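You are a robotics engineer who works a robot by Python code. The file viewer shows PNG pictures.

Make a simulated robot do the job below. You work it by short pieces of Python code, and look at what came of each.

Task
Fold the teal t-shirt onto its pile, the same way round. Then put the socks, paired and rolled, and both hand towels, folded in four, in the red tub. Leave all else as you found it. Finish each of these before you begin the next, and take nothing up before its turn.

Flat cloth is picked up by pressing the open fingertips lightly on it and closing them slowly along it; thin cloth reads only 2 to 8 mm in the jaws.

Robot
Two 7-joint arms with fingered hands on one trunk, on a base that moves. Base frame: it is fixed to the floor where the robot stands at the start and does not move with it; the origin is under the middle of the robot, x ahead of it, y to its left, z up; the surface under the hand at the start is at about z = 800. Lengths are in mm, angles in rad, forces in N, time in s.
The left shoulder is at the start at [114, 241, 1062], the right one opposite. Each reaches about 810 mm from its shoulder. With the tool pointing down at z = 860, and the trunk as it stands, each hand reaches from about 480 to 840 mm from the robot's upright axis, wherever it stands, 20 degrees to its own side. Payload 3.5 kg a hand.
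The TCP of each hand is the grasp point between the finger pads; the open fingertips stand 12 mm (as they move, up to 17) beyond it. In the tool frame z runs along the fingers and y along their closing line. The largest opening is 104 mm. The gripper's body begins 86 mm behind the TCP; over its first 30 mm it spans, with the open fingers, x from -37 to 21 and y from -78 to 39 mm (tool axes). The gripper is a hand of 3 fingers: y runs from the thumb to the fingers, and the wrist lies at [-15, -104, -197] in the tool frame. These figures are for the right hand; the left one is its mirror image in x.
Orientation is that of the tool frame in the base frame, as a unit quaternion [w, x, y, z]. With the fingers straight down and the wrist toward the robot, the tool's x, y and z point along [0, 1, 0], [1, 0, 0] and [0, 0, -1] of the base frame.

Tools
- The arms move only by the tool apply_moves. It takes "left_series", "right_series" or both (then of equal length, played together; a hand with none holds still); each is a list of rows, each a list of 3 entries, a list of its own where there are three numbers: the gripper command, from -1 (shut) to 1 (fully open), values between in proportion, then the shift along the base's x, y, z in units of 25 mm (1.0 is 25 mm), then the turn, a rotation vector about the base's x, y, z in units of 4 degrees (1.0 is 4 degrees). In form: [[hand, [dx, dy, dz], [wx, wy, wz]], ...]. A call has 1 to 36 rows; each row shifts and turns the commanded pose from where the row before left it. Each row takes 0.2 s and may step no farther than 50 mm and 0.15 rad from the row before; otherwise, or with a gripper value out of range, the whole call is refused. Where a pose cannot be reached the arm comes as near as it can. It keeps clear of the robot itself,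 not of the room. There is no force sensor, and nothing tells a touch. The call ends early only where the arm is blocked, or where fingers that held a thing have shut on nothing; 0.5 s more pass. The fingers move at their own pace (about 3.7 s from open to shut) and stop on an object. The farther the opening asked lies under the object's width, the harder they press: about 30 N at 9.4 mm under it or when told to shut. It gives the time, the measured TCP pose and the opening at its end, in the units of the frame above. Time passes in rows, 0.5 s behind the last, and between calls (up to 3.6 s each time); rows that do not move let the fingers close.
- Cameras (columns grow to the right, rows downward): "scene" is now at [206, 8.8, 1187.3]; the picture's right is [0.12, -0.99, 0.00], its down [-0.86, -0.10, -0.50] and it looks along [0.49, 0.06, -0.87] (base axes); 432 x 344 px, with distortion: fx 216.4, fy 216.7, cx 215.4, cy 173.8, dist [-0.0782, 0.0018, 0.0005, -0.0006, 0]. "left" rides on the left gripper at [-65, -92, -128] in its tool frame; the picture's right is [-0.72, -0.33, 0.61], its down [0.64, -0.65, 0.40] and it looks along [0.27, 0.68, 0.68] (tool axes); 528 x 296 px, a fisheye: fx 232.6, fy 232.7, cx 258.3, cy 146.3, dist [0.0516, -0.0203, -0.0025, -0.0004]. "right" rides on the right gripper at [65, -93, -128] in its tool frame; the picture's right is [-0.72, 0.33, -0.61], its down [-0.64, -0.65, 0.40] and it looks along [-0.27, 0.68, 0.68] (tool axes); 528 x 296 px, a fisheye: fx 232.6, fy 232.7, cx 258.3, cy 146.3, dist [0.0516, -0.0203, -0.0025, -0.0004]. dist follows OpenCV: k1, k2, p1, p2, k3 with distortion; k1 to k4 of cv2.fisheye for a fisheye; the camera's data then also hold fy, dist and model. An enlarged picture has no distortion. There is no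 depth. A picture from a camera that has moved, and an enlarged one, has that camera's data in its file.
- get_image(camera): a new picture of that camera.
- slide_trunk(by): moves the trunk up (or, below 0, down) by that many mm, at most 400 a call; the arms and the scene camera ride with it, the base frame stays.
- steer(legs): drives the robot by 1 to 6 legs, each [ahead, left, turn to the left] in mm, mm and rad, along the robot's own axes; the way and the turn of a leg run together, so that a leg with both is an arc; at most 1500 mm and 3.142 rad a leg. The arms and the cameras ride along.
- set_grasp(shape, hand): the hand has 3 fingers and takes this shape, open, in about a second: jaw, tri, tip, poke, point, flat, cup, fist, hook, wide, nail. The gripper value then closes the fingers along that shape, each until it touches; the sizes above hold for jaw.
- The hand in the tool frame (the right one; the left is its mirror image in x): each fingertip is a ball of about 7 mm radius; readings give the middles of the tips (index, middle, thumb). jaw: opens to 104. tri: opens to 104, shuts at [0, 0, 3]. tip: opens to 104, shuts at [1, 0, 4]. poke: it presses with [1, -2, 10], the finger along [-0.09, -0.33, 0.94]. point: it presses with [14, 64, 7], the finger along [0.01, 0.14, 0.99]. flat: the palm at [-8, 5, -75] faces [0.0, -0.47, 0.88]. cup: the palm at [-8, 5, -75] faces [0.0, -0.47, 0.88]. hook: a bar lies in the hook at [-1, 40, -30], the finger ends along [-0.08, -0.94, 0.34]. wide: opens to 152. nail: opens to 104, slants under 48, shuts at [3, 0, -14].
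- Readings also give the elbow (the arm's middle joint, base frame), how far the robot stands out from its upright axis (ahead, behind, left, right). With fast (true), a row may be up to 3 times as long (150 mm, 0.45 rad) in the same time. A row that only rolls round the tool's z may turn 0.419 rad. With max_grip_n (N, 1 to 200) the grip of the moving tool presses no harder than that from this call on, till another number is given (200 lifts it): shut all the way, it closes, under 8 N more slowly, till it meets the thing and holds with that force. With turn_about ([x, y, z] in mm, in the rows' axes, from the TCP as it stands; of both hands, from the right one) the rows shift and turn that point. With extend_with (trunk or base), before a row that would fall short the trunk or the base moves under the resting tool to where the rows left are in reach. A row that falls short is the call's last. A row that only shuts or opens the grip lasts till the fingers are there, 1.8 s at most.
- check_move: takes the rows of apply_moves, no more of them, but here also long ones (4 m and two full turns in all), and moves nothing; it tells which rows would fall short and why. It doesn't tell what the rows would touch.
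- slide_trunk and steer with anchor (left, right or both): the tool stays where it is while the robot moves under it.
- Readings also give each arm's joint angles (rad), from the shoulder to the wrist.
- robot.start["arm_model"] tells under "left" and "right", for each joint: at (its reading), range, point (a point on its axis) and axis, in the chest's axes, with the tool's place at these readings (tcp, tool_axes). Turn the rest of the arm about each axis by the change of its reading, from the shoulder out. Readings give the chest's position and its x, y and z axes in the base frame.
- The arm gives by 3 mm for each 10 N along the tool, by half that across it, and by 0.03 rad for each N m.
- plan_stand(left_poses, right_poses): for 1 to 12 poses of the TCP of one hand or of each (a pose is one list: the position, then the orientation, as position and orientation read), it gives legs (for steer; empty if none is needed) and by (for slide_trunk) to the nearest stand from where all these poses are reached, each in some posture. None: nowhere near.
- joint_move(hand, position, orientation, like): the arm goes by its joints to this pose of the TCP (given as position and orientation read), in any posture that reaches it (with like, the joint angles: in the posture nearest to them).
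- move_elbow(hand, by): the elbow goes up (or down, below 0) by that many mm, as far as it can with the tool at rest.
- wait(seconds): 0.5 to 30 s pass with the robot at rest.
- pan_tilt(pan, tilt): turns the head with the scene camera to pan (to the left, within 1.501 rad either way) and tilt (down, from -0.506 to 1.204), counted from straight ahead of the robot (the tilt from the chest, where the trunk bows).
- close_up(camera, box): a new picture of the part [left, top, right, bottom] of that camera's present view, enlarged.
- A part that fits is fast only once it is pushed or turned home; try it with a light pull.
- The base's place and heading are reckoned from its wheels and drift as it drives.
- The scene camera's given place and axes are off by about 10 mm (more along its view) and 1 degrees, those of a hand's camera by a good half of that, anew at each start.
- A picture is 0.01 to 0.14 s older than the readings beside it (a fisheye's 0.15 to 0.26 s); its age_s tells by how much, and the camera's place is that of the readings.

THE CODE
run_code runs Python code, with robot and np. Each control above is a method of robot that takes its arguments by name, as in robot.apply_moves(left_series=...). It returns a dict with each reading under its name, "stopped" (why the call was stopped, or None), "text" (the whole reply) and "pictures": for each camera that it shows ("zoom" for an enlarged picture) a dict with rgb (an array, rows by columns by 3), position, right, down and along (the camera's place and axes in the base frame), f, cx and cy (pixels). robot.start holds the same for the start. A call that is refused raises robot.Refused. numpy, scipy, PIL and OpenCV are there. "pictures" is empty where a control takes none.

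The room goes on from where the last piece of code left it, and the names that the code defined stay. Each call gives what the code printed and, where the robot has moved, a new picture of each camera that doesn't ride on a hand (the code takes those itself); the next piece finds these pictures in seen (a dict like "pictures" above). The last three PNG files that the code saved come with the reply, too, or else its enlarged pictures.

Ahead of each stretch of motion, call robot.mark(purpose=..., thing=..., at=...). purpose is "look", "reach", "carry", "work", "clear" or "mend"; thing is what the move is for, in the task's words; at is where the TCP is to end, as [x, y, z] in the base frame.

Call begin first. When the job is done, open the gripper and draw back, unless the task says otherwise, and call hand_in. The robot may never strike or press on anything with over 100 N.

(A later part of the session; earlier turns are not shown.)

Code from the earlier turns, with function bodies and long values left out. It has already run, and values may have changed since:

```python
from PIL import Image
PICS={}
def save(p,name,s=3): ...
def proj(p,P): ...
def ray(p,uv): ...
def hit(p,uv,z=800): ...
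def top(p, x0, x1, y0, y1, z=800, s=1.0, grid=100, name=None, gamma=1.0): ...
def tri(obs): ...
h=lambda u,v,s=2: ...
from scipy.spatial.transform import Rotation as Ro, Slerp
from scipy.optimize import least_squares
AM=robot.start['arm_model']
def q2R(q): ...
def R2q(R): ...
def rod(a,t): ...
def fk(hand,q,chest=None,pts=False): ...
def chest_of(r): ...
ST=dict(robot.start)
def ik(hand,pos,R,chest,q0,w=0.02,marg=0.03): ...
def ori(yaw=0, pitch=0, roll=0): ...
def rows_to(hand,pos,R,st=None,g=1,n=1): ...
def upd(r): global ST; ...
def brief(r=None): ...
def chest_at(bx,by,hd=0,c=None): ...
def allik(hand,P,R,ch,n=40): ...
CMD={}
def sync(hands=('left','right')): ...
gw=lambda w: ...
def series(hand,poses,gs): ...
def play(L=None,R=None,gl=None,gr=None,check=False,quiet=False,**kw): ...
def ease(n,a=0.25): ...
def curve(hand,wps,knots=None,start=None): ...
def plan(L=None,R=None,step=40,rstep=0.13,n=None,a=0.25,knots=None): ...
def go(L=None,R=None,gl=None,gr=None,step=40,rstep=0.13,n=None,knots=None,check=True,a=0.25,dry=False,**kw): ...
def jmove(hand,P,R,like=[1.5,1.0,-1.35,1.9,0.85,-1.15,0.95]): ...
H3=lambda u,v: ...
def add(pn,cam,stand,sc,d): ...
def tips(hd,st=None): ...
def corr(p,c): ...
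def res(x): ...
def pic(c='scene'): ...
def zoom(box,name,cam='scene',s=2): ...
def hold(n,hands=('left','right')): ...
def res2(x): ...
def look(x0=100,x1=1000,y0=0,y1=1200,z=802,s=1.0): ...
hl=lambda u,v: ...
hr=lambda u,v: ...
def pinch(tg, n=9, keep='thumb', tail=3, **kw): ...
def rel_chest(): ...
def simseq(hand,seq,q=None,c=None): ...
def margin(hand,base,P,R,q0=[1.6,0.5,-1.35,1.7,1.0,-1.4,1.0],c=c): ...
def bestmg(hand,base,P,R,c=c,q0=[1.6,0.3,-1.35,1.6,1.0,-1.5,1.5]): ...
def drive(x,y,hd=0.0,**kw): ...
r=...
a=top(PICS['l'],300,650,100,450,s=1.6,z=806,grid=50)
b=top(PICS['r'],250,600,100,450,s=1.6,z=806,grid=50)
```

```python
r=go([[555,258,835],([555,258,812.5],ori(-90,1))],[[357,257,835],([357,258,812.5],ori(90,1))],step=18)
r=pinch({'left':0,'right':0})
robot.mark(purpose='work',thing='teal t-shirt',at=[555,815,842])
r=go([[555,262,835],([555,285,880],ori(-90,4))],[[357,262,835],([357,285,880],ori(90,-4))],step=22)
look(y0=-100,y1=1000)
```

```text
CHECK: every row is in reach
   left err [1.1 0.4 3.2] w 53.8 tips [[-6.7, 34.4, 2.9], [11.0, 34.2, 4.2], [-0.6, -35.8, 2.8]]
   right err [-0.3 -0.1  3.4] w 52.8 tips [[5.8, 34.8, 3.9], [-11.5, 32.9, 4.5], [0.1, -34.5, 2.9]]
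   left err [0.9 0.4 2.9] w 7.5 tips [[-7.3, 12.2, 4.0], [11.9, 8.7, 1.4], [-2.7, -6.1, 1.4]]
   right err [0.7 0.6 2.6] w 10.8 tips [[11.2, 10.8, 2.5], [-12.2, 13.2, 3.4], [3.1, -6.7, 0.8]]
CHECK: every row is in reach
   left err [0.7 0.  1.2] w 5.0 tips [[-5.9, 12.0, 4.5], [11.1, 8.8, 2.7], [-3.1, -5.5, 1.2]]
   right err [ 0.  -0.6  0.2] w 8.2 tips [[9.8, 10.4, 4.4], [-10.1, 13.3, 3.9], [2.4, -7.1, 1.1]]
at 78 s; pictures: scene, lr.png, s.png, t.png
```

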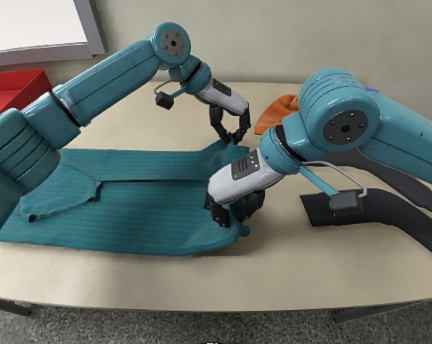

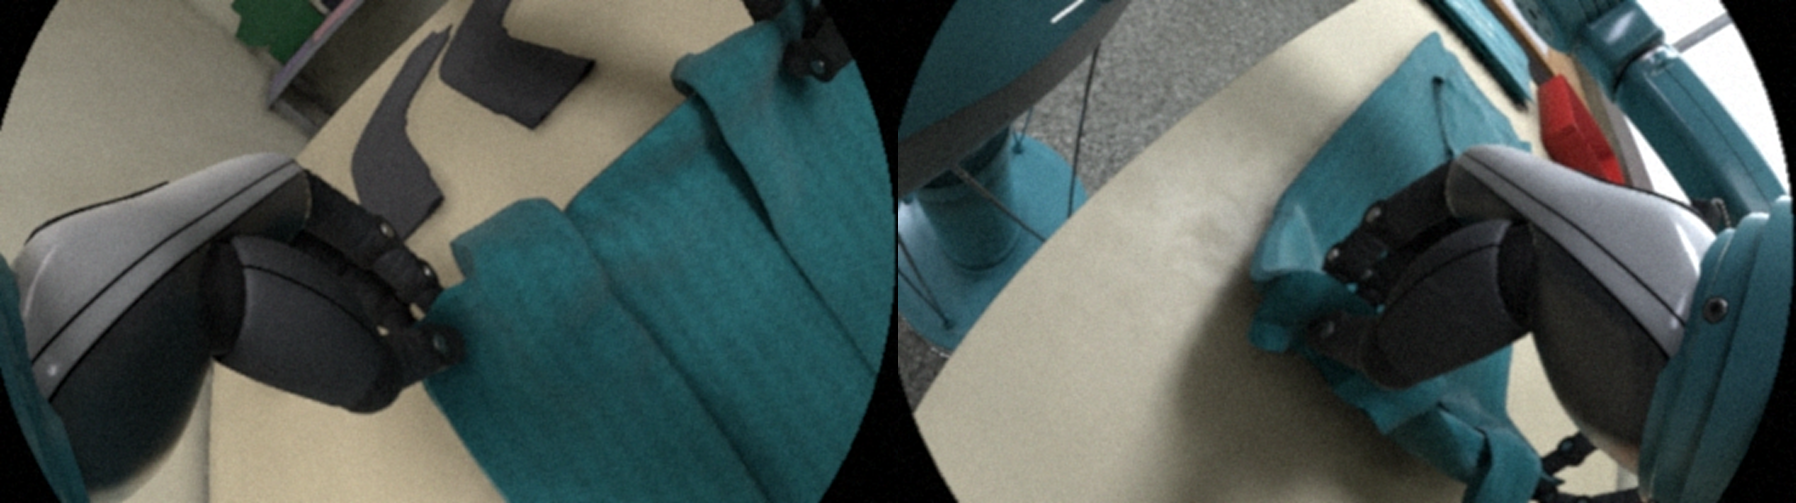

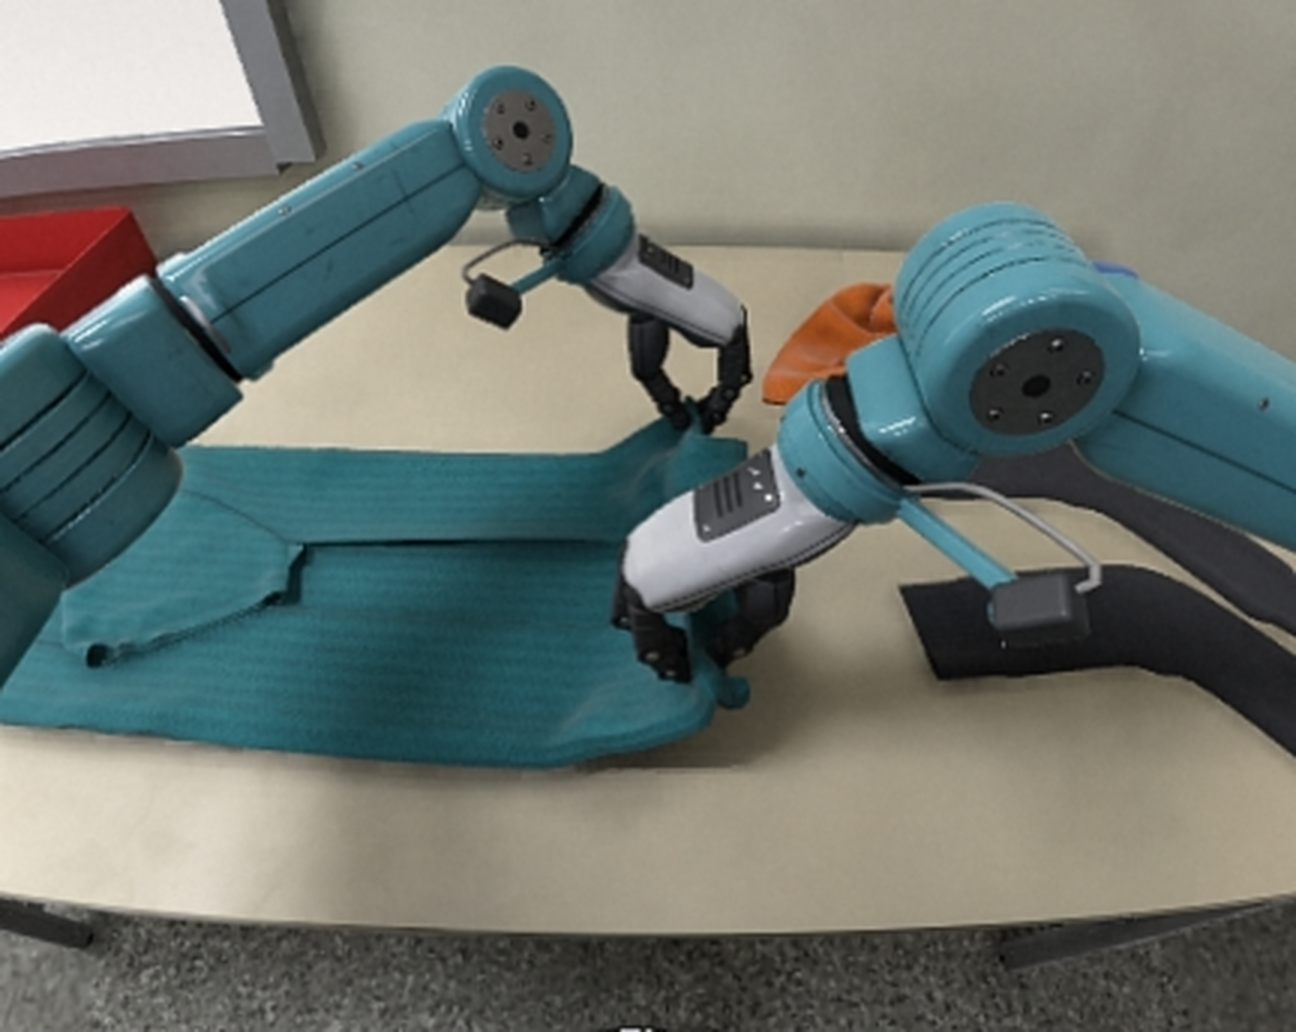

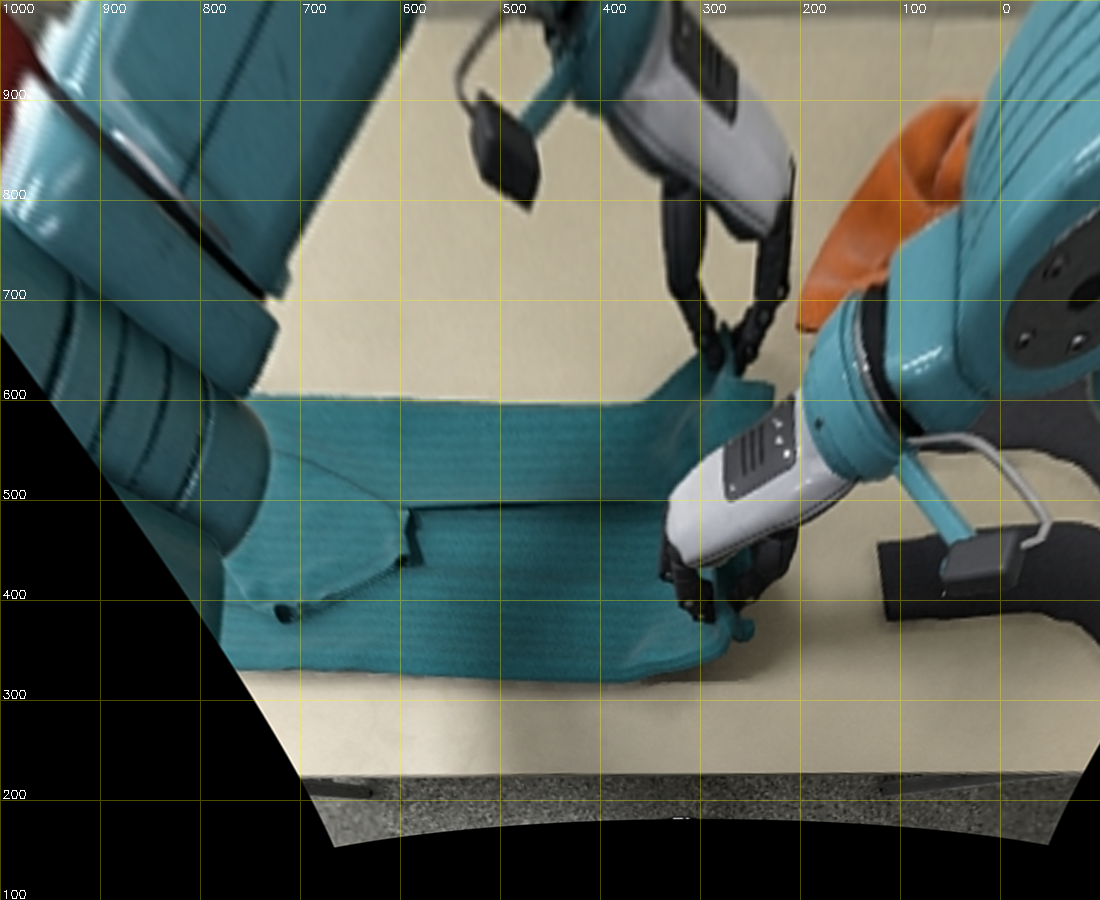

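```python
r=go([([555,320,945],ori(-90,8)),([555,372,1002],ori(-90,10))],[([355,320,945],ori(90,-6)),([355,372,1002],ori(90,-8))],step=35)
drive(-45,643,-0.004)
look(y0=0,y1=1200)
```

```text
CHECK: every row is in reach
   left err [0.6 0.6 1.1] w 3.5 tips [[-5.6, 12.1, 3.9], [11.1, 8.0, 2.3], [-1.7, -4.7, 1.8]]
   right err [-0.1 -0.1 -0.2] w 8.2 tips [[8.7, 11.7, 3.9], [-10.1, 13.3, 3.9], [2.3, -8.0, 0.9]]
base [-47.7, 654.2, 0.0] None L [560.3, 704.7, 1002.7] 3.5 R [359.5, 703.7, 1001.8] 7.5
at 82 s; pictures: scene, lr.png, s.png, t.png
```

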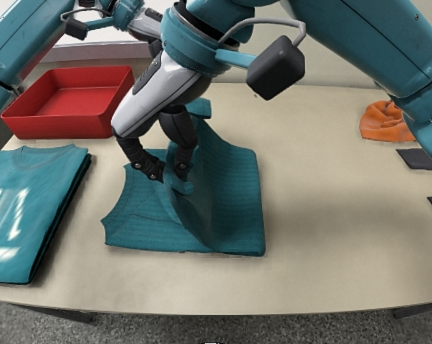

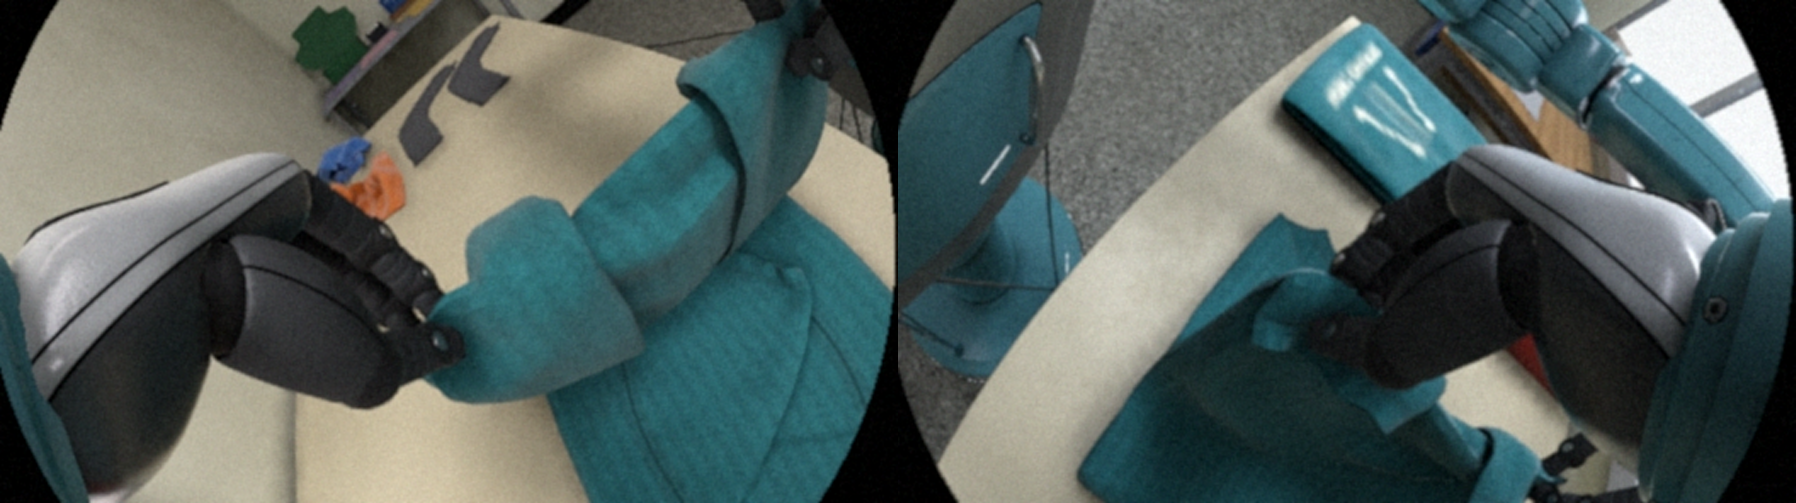

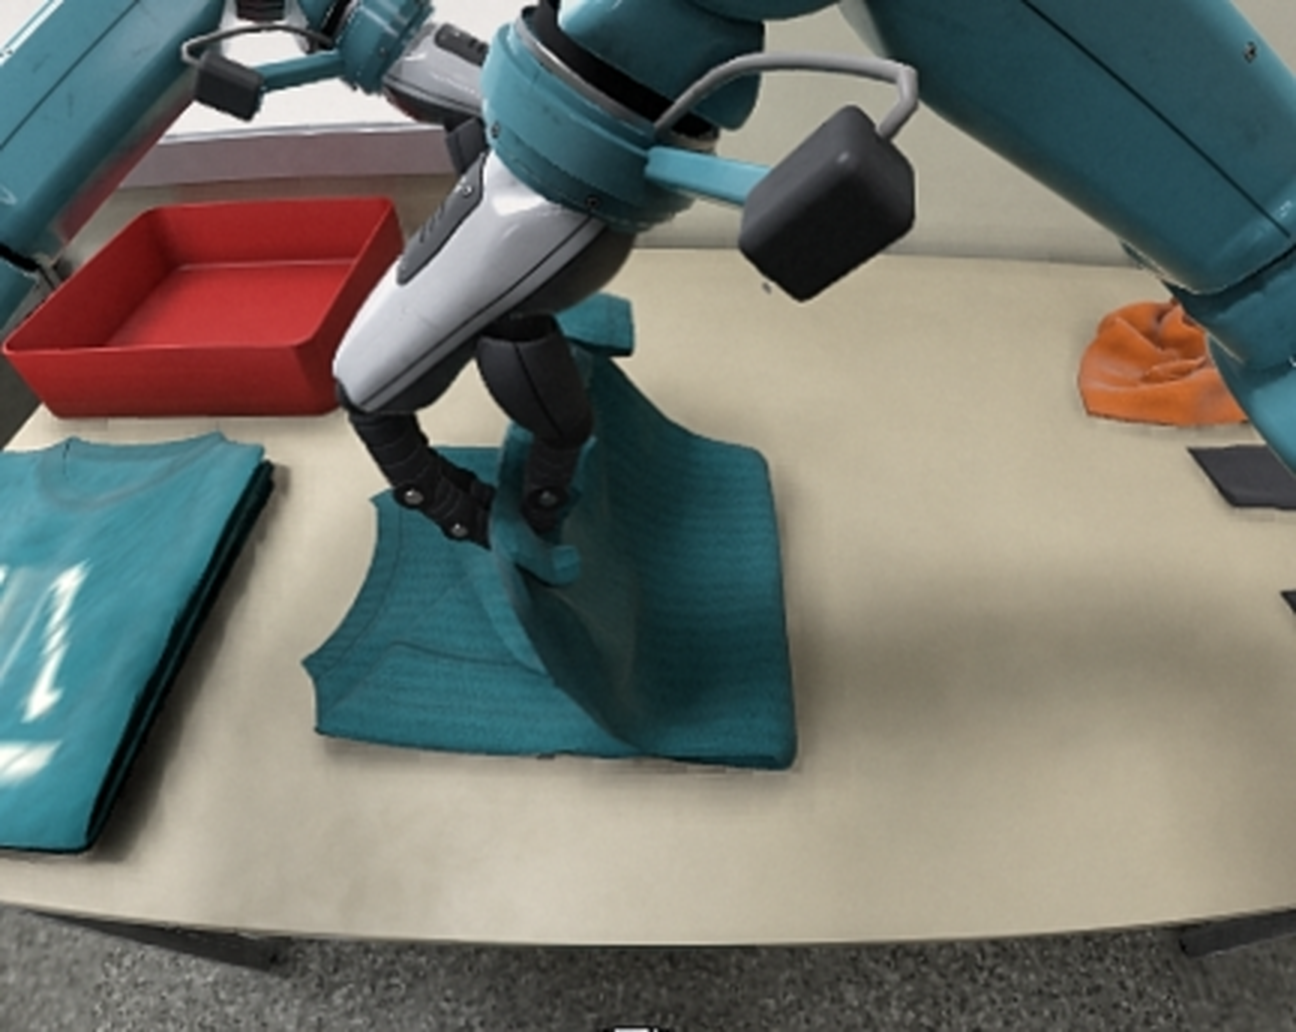

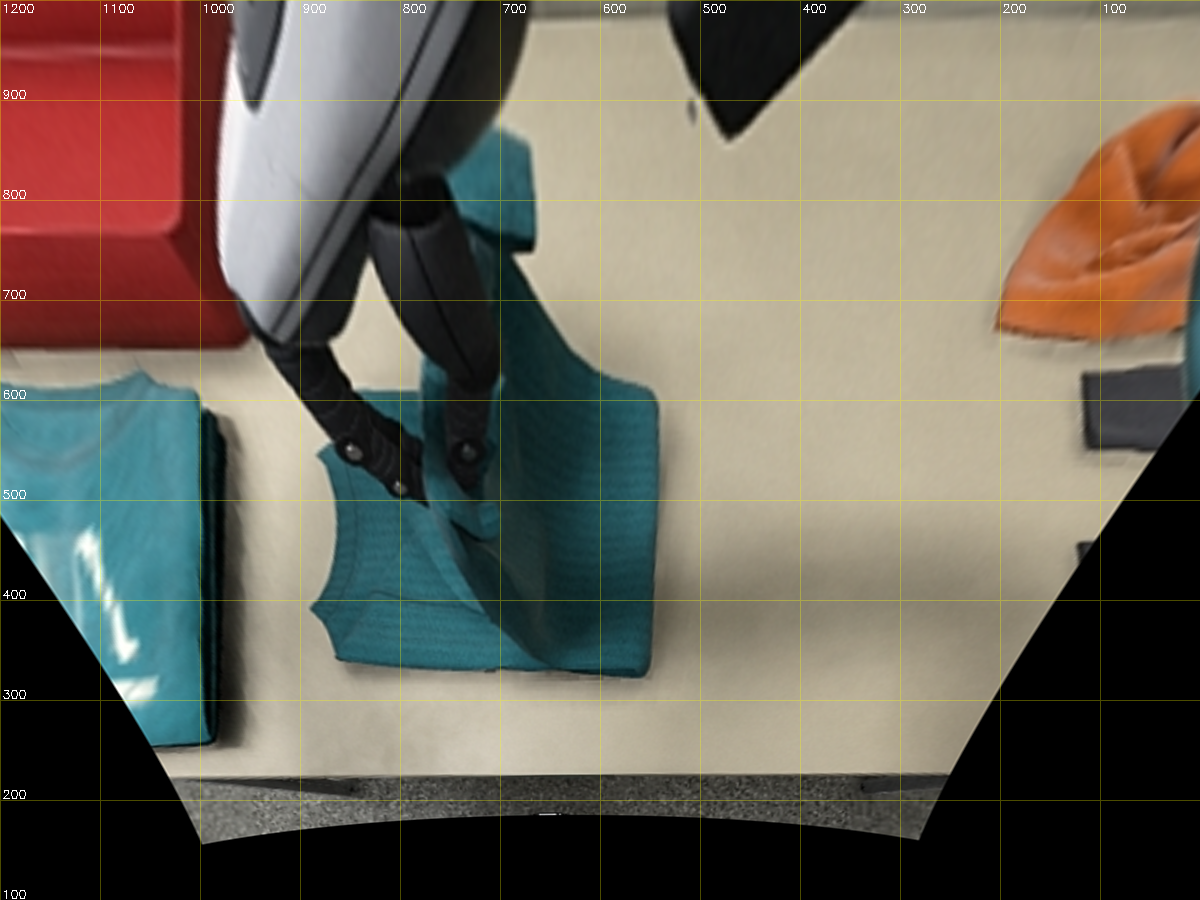

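```python
r=go([([566,752,930],ori(-90,18)),([571,778,875],ori(-90,24)),([572,786,846],ori(-90,26))],[([366,752,930],ori(90,-12)),([371,778,875],ori(90,-16)),([372,786,846],ori(90,-18))],step=32)
look(y0=300,y1=1200,x1=800,s=1.3)
```

```text
CHECK: every row is in reach
   left err [-0.5 -0.5 -0.3] w 3.2 tips [[-5.6, 12.1, 3.9], [10.3, 8.3, 3.8], [-1.7, -4.7, 1.8]]
   right err [-0.6  0.7  0. ] w 7.0 tips [[6.2, 9.7, 2.9], [-11.0, 10.8, 4.5], [-0.4, -8.8, 1.8]]
at 85 s; pictures: scene, lr.png, s.png, t.png
```

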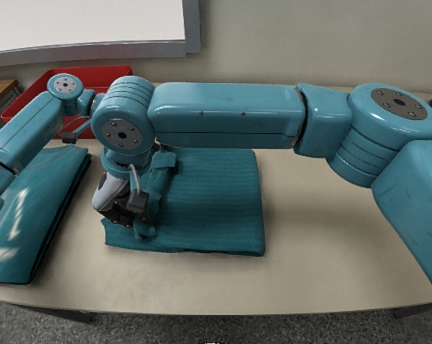

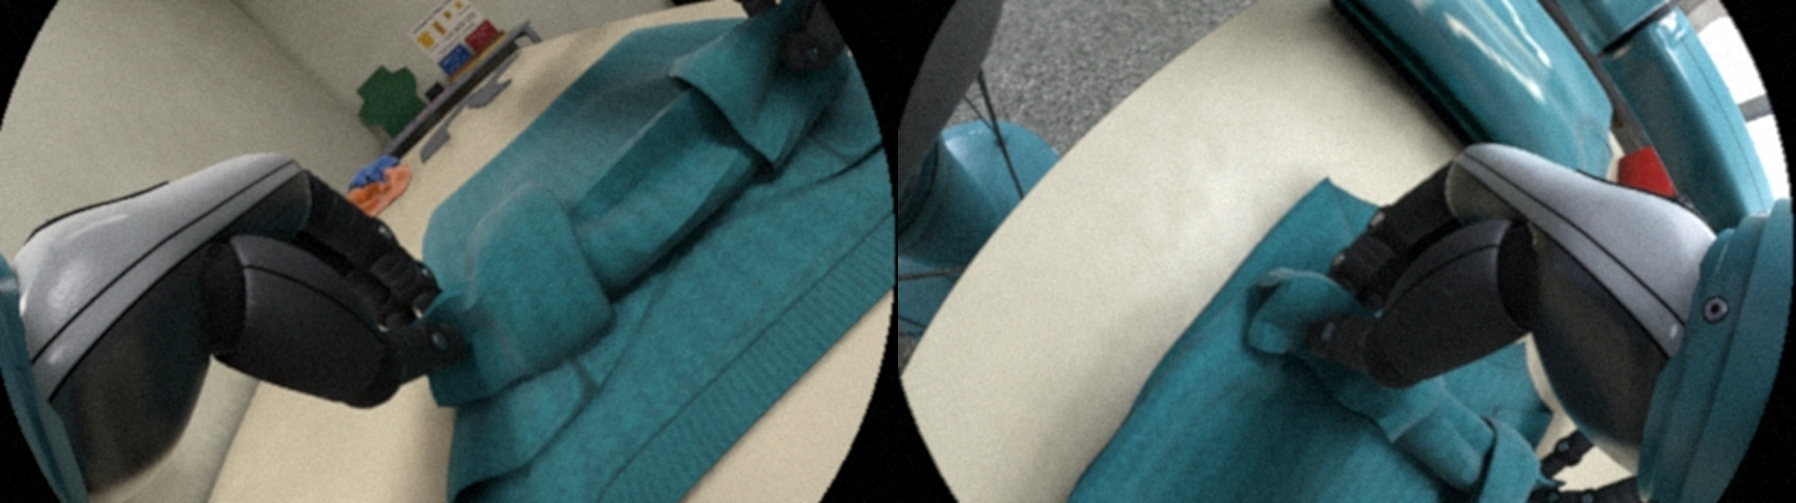

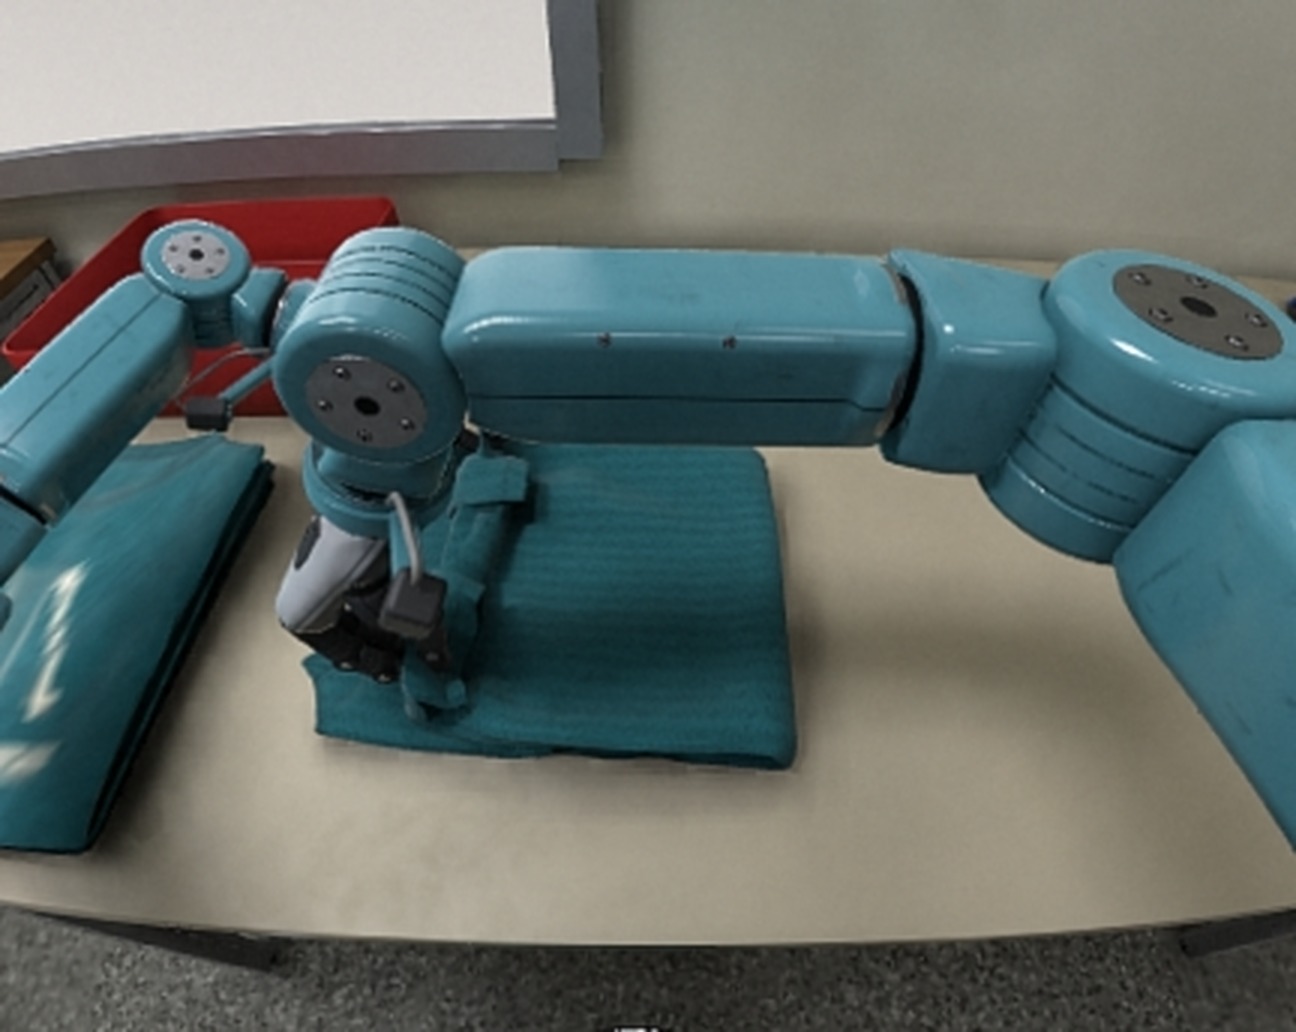

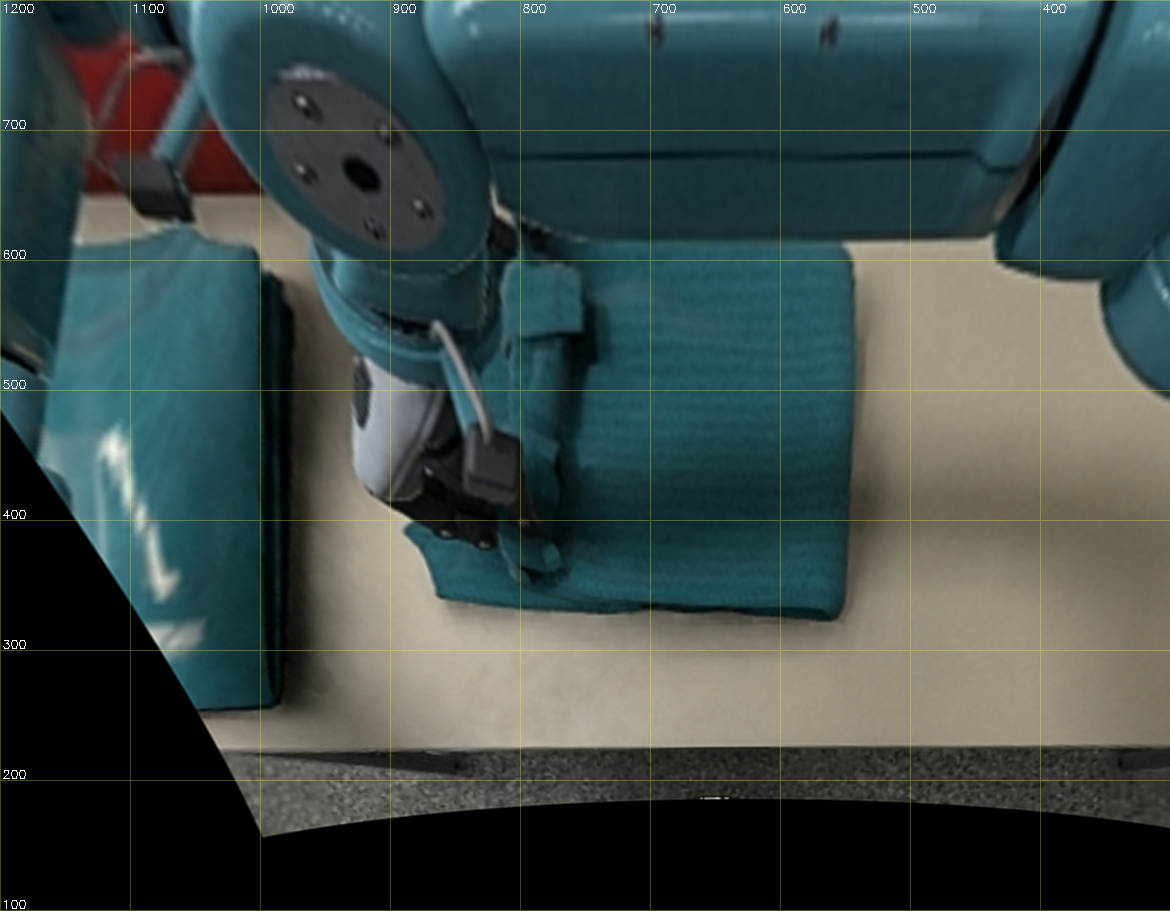

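```python
l,r_=plan([([572,786,848],ori(-90,12)),([570,784,848],ori(-90,-6))],[([372,786,848],ori(90,-8)),([374,784,848],ori(90,8))],n=9)
play([CMD['left']]*2+l,[CMD['right']]*2+r_,gl=gw(80),gr=gw(80))
print(tips('left').round(),tips('right').round())
look(y0=300,y1=1200,x1=800,s=1.3);zoom([95,135,215,260],'za',s=3)
```

```text
left err [ 0.  -1.1 -0.1] w 79.5 tips [[-6.1, 47.6, 4.1], [11.3, 47.5, 4.3], [-0.1, -47.7, 3.6]]
   right err [-0.2  0.3  0.4] w 80.5 tips [[6.2, 47.0, 3.5], [-10.5, 47.2, 4.2], [-0.1, -49.3, 3.2]]
[[564. 736. 839.]
 [581. 736. 839.]
 [570. 831. 849.]] [[368. 831. 851.]
 [384. 832. 851.]
 [374. 736. 838.]]
at 88 s; pictures: scene, s.png, t.png, za.png
```

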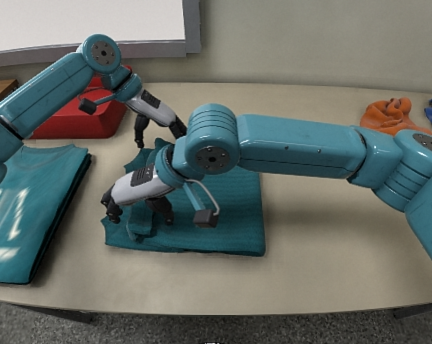

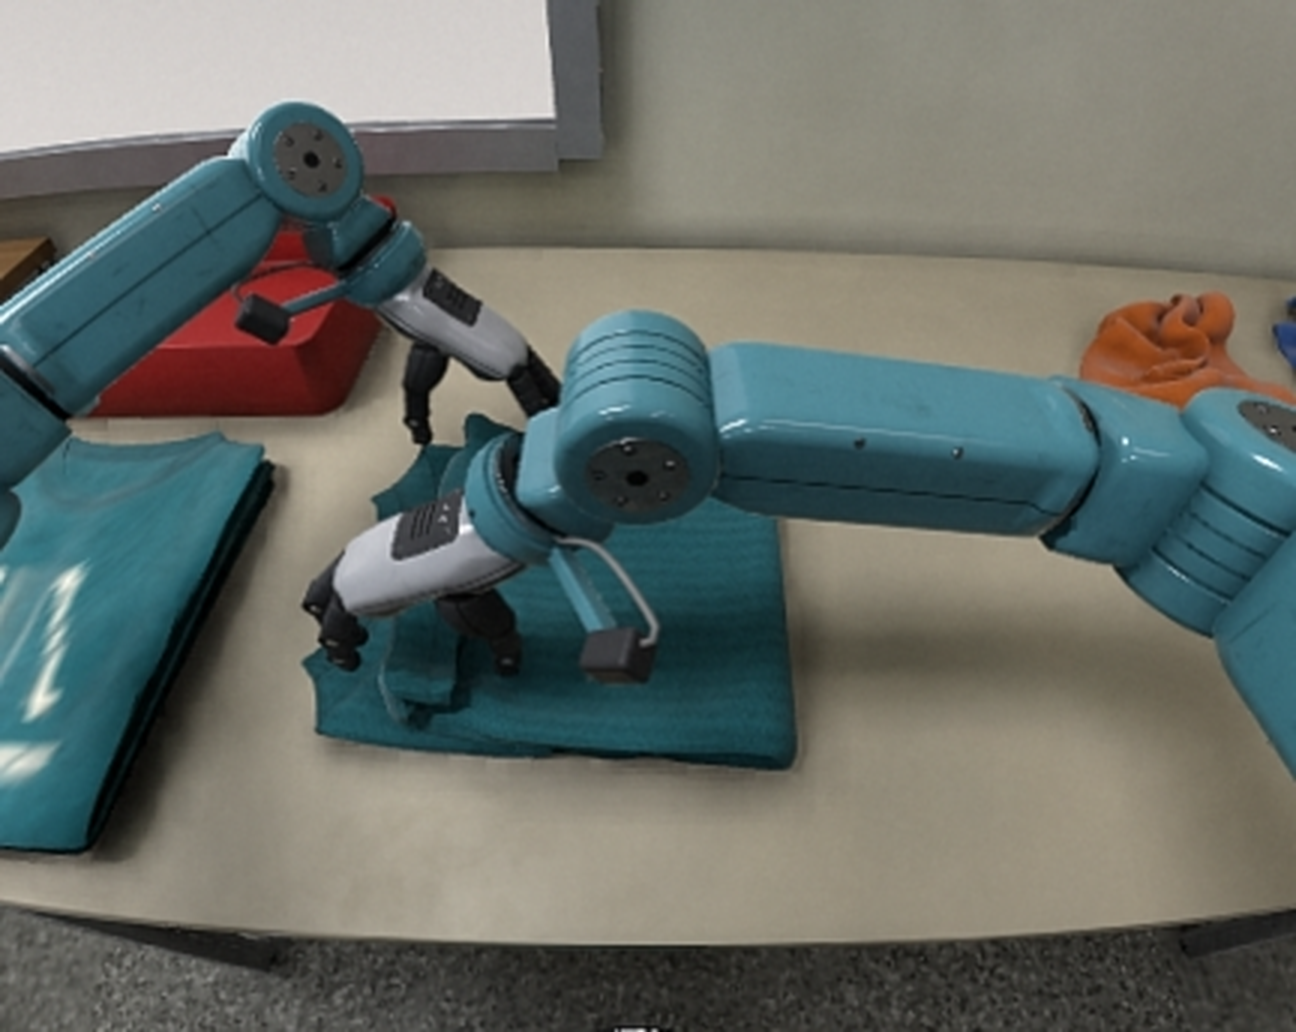

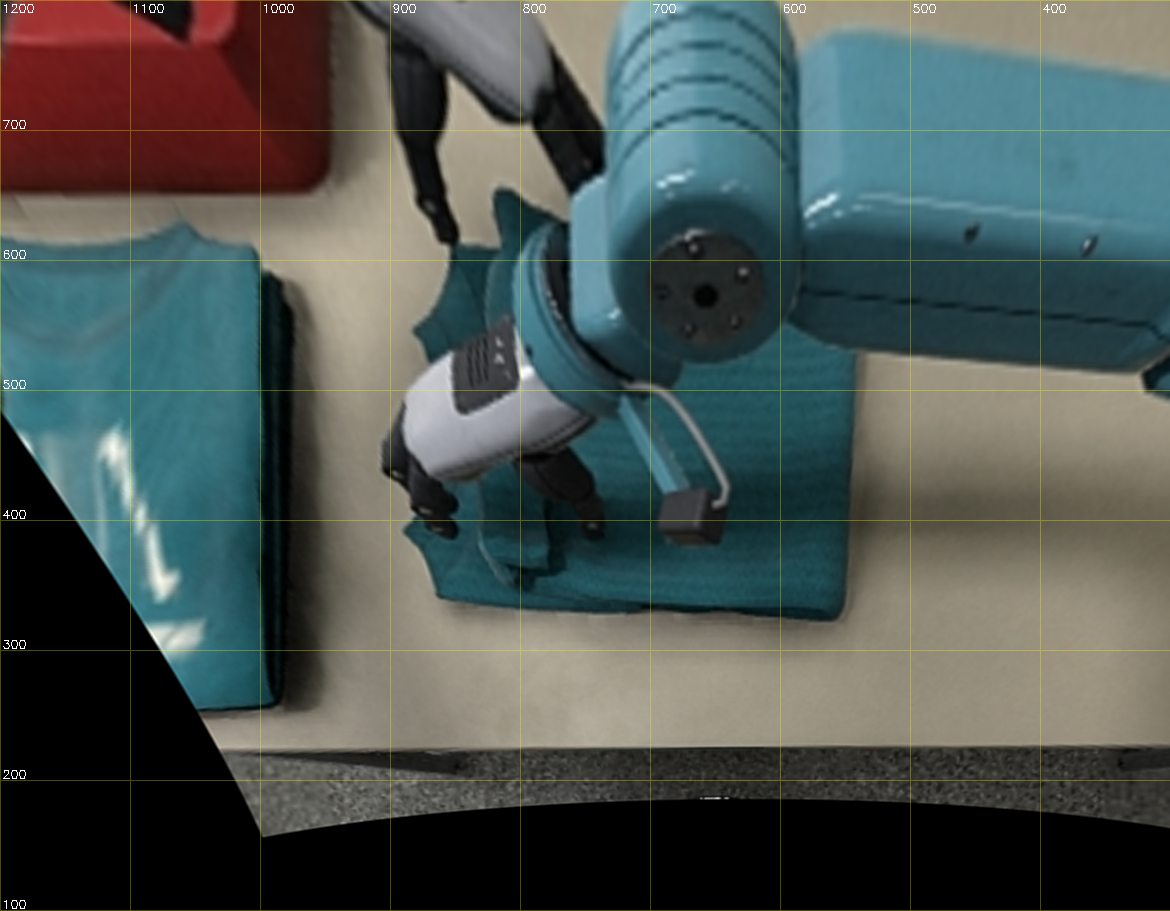

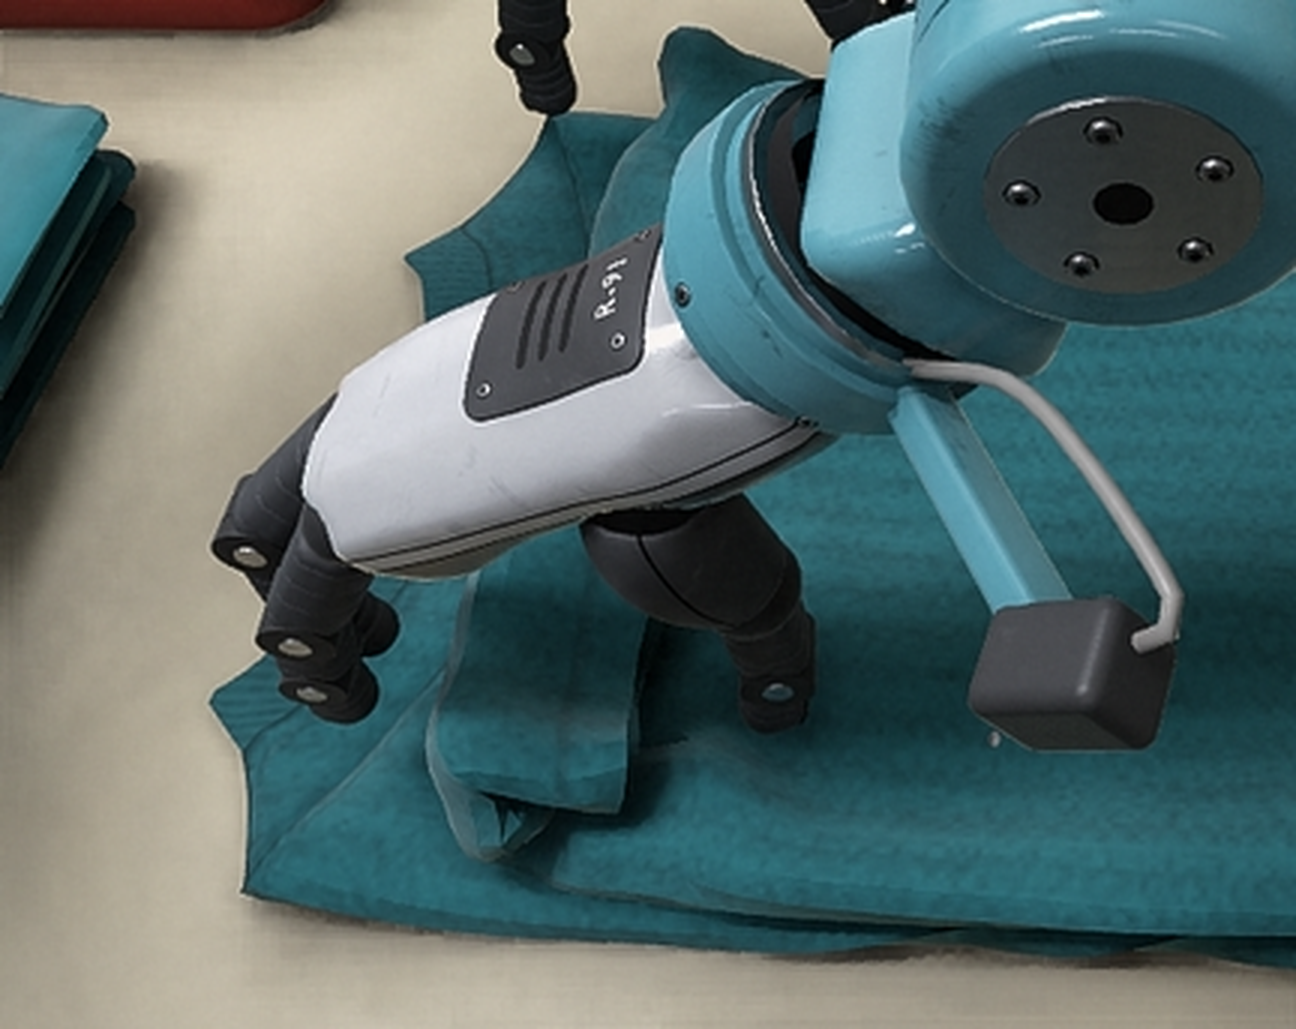

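```python
L=[([568,815,845],ori(-90,-9)),([568,860,842],ori(-90,-12)),([568,897,841],ori(-90,-14)),([568,908,862],ori(-90,-14)),([566,890,915],ori(-90,-10))]
R=[([376,815,845],ori(90,11)),([376,860,843],ori(90,14)),([376,897,842],ori(90,16)),([376,908,862],ori(90,16)),([378,870,925],ori(75,14))]
r=go(L,R,step=24,knots=[0,0.15,0.38,0.58,0.72,1]);brief(r)
look(y0=300,y1=1200,x1=800,s=1.3);zoom([80,135,220,265],'za',s=3)
```

```text
CHECK: every row is in reach
   left err [-0.1 -1.2  0. ] w 79.5 tips [[-6.1, 47.6, 4.1], [11.3, 47.5, 4.3], [-0.1, -47.7, 3.6]]
   right err [-0.4  0.1  0.4] w 80.5 tips [[6.2, 47.0, 3.5], [-10.5, 47.2, 4.2], [-0.1, -49.3, 3.2]]
t 91.2 stopped None base [-47.7, 654.7, 0.0] chest [48.6, 652.3, 1069.3] trunk [-163.0, 592.0]
  left [565.9, 888.8, 915.0] [-0.087, 0.996, 0.001, 0.001] w 79.5 q [1.731, 0.627, -1.122, 1.134, 1.744, -1.653, -1.037] elb [328.0, 1048.0, 1049.0]
  right [377.6, 870.1, 925.4] [0.017, 0.13, 0.984, 0.122] w 80.5 q [1.848, -0.01, -1.496, 1.721, 1.152, -0.845, 0.576] elb [369.0, 443.0, 1070.0]
at 91 s; pictures: scene, s.png, t.png, za.png
```

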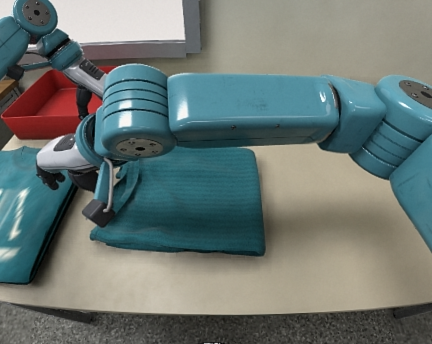

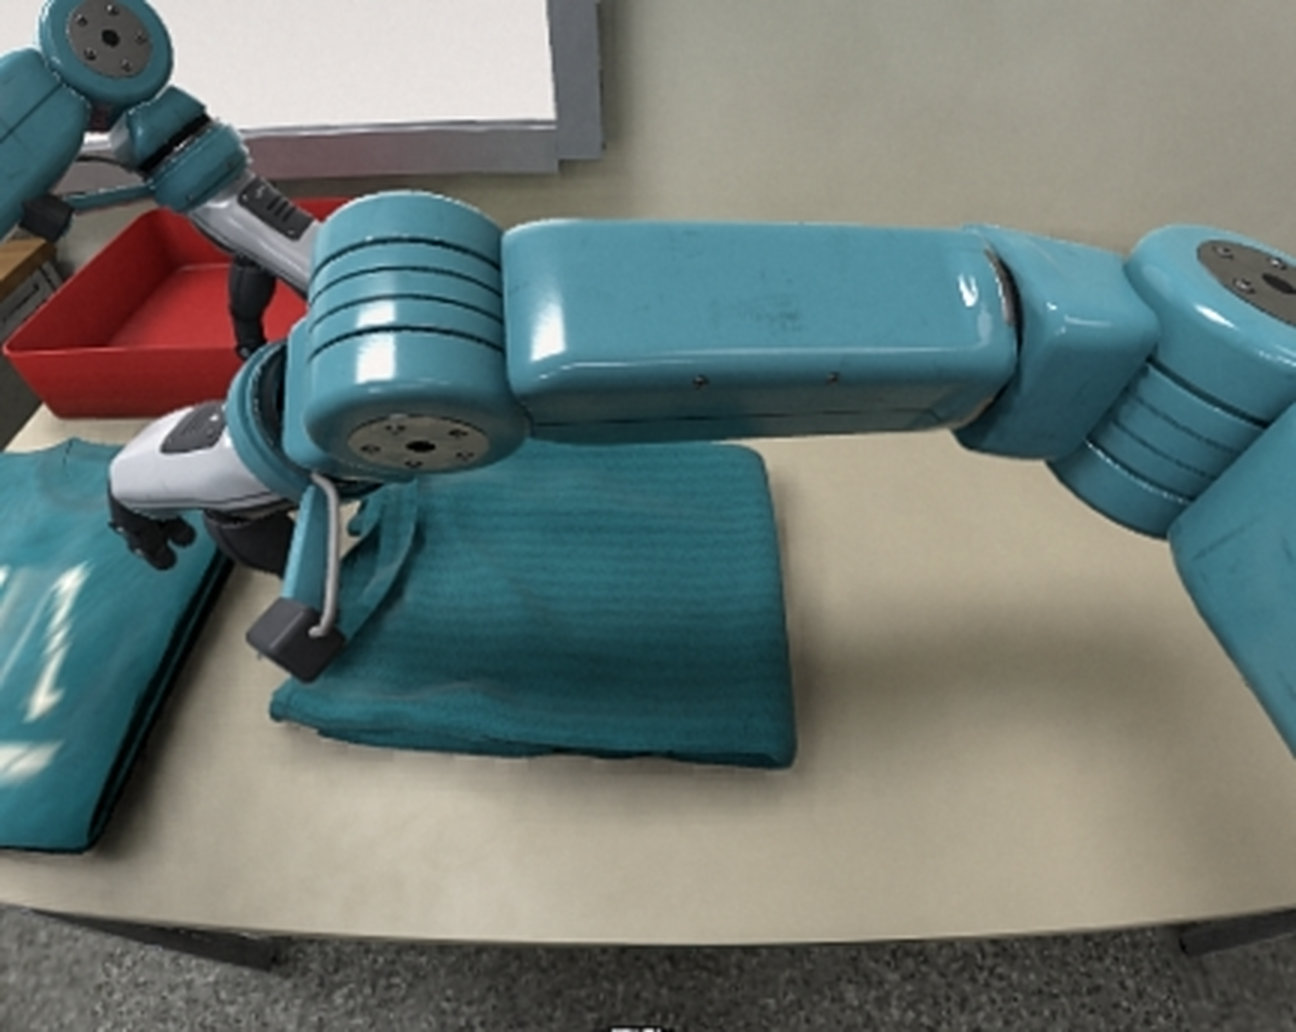

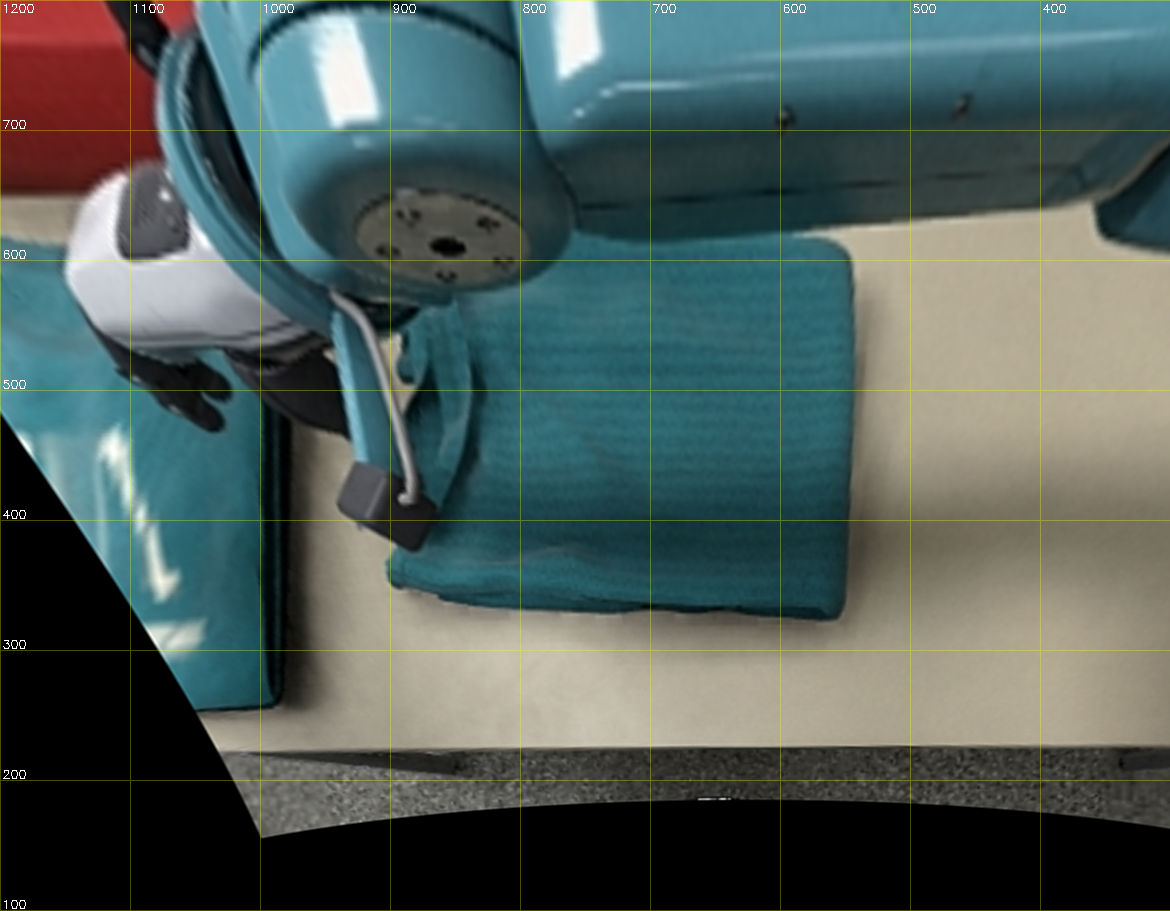

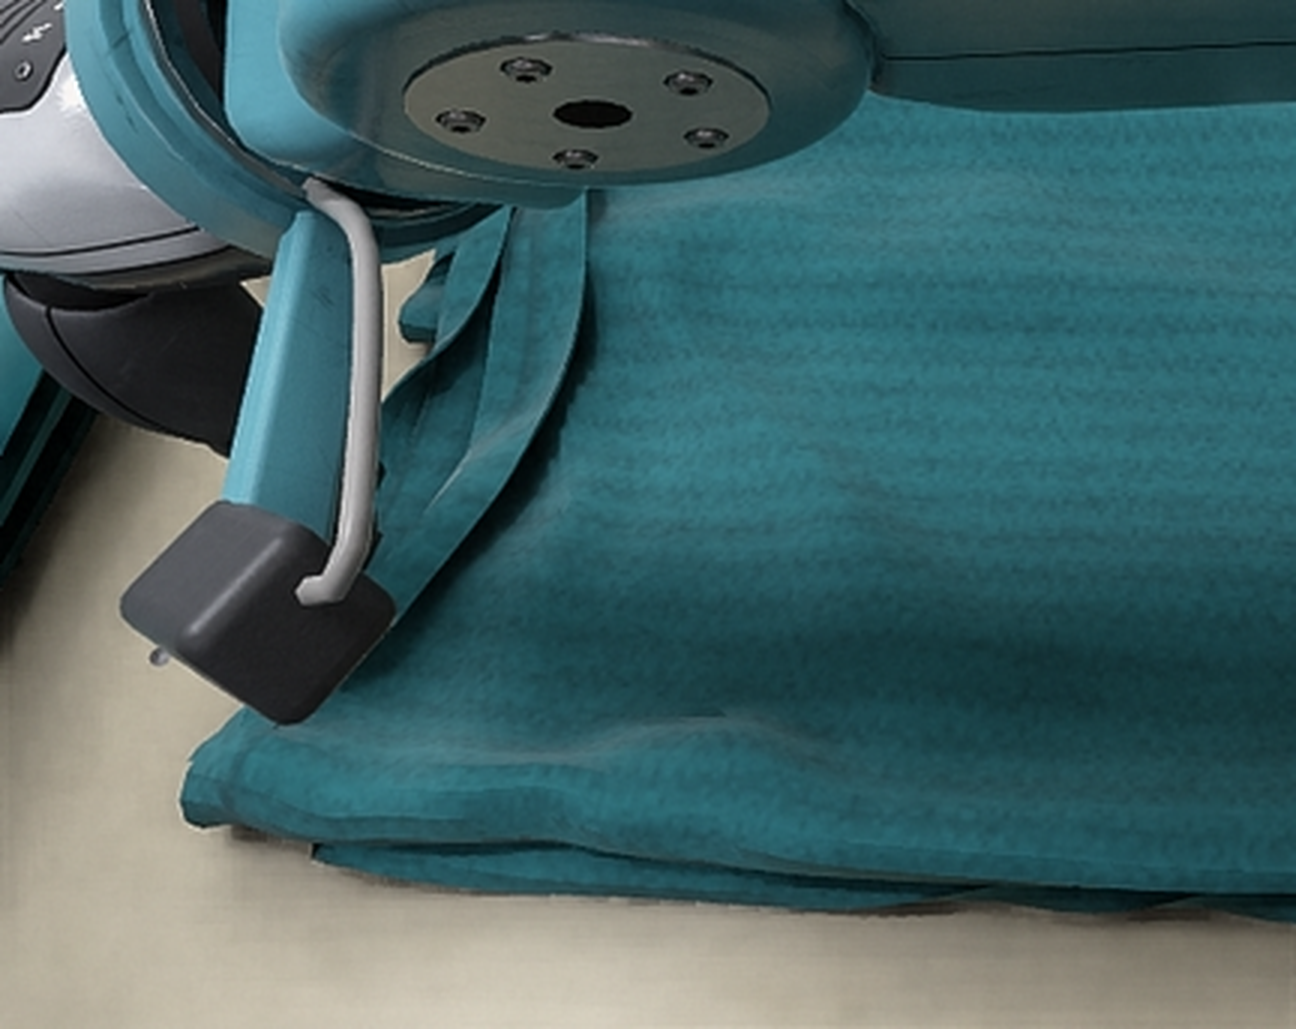

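```python
zoom([230,60,500,296],'zl',cam='left',s=1);zoom([30,100,330,296],'zr',cam='right',s=1)
top(PICS['l'],250,700,450,1000,z=820,s=1.8,grid=50,name='t')
```

```text
at 91 s; pictures: zl.png, zr.png, t.png
```

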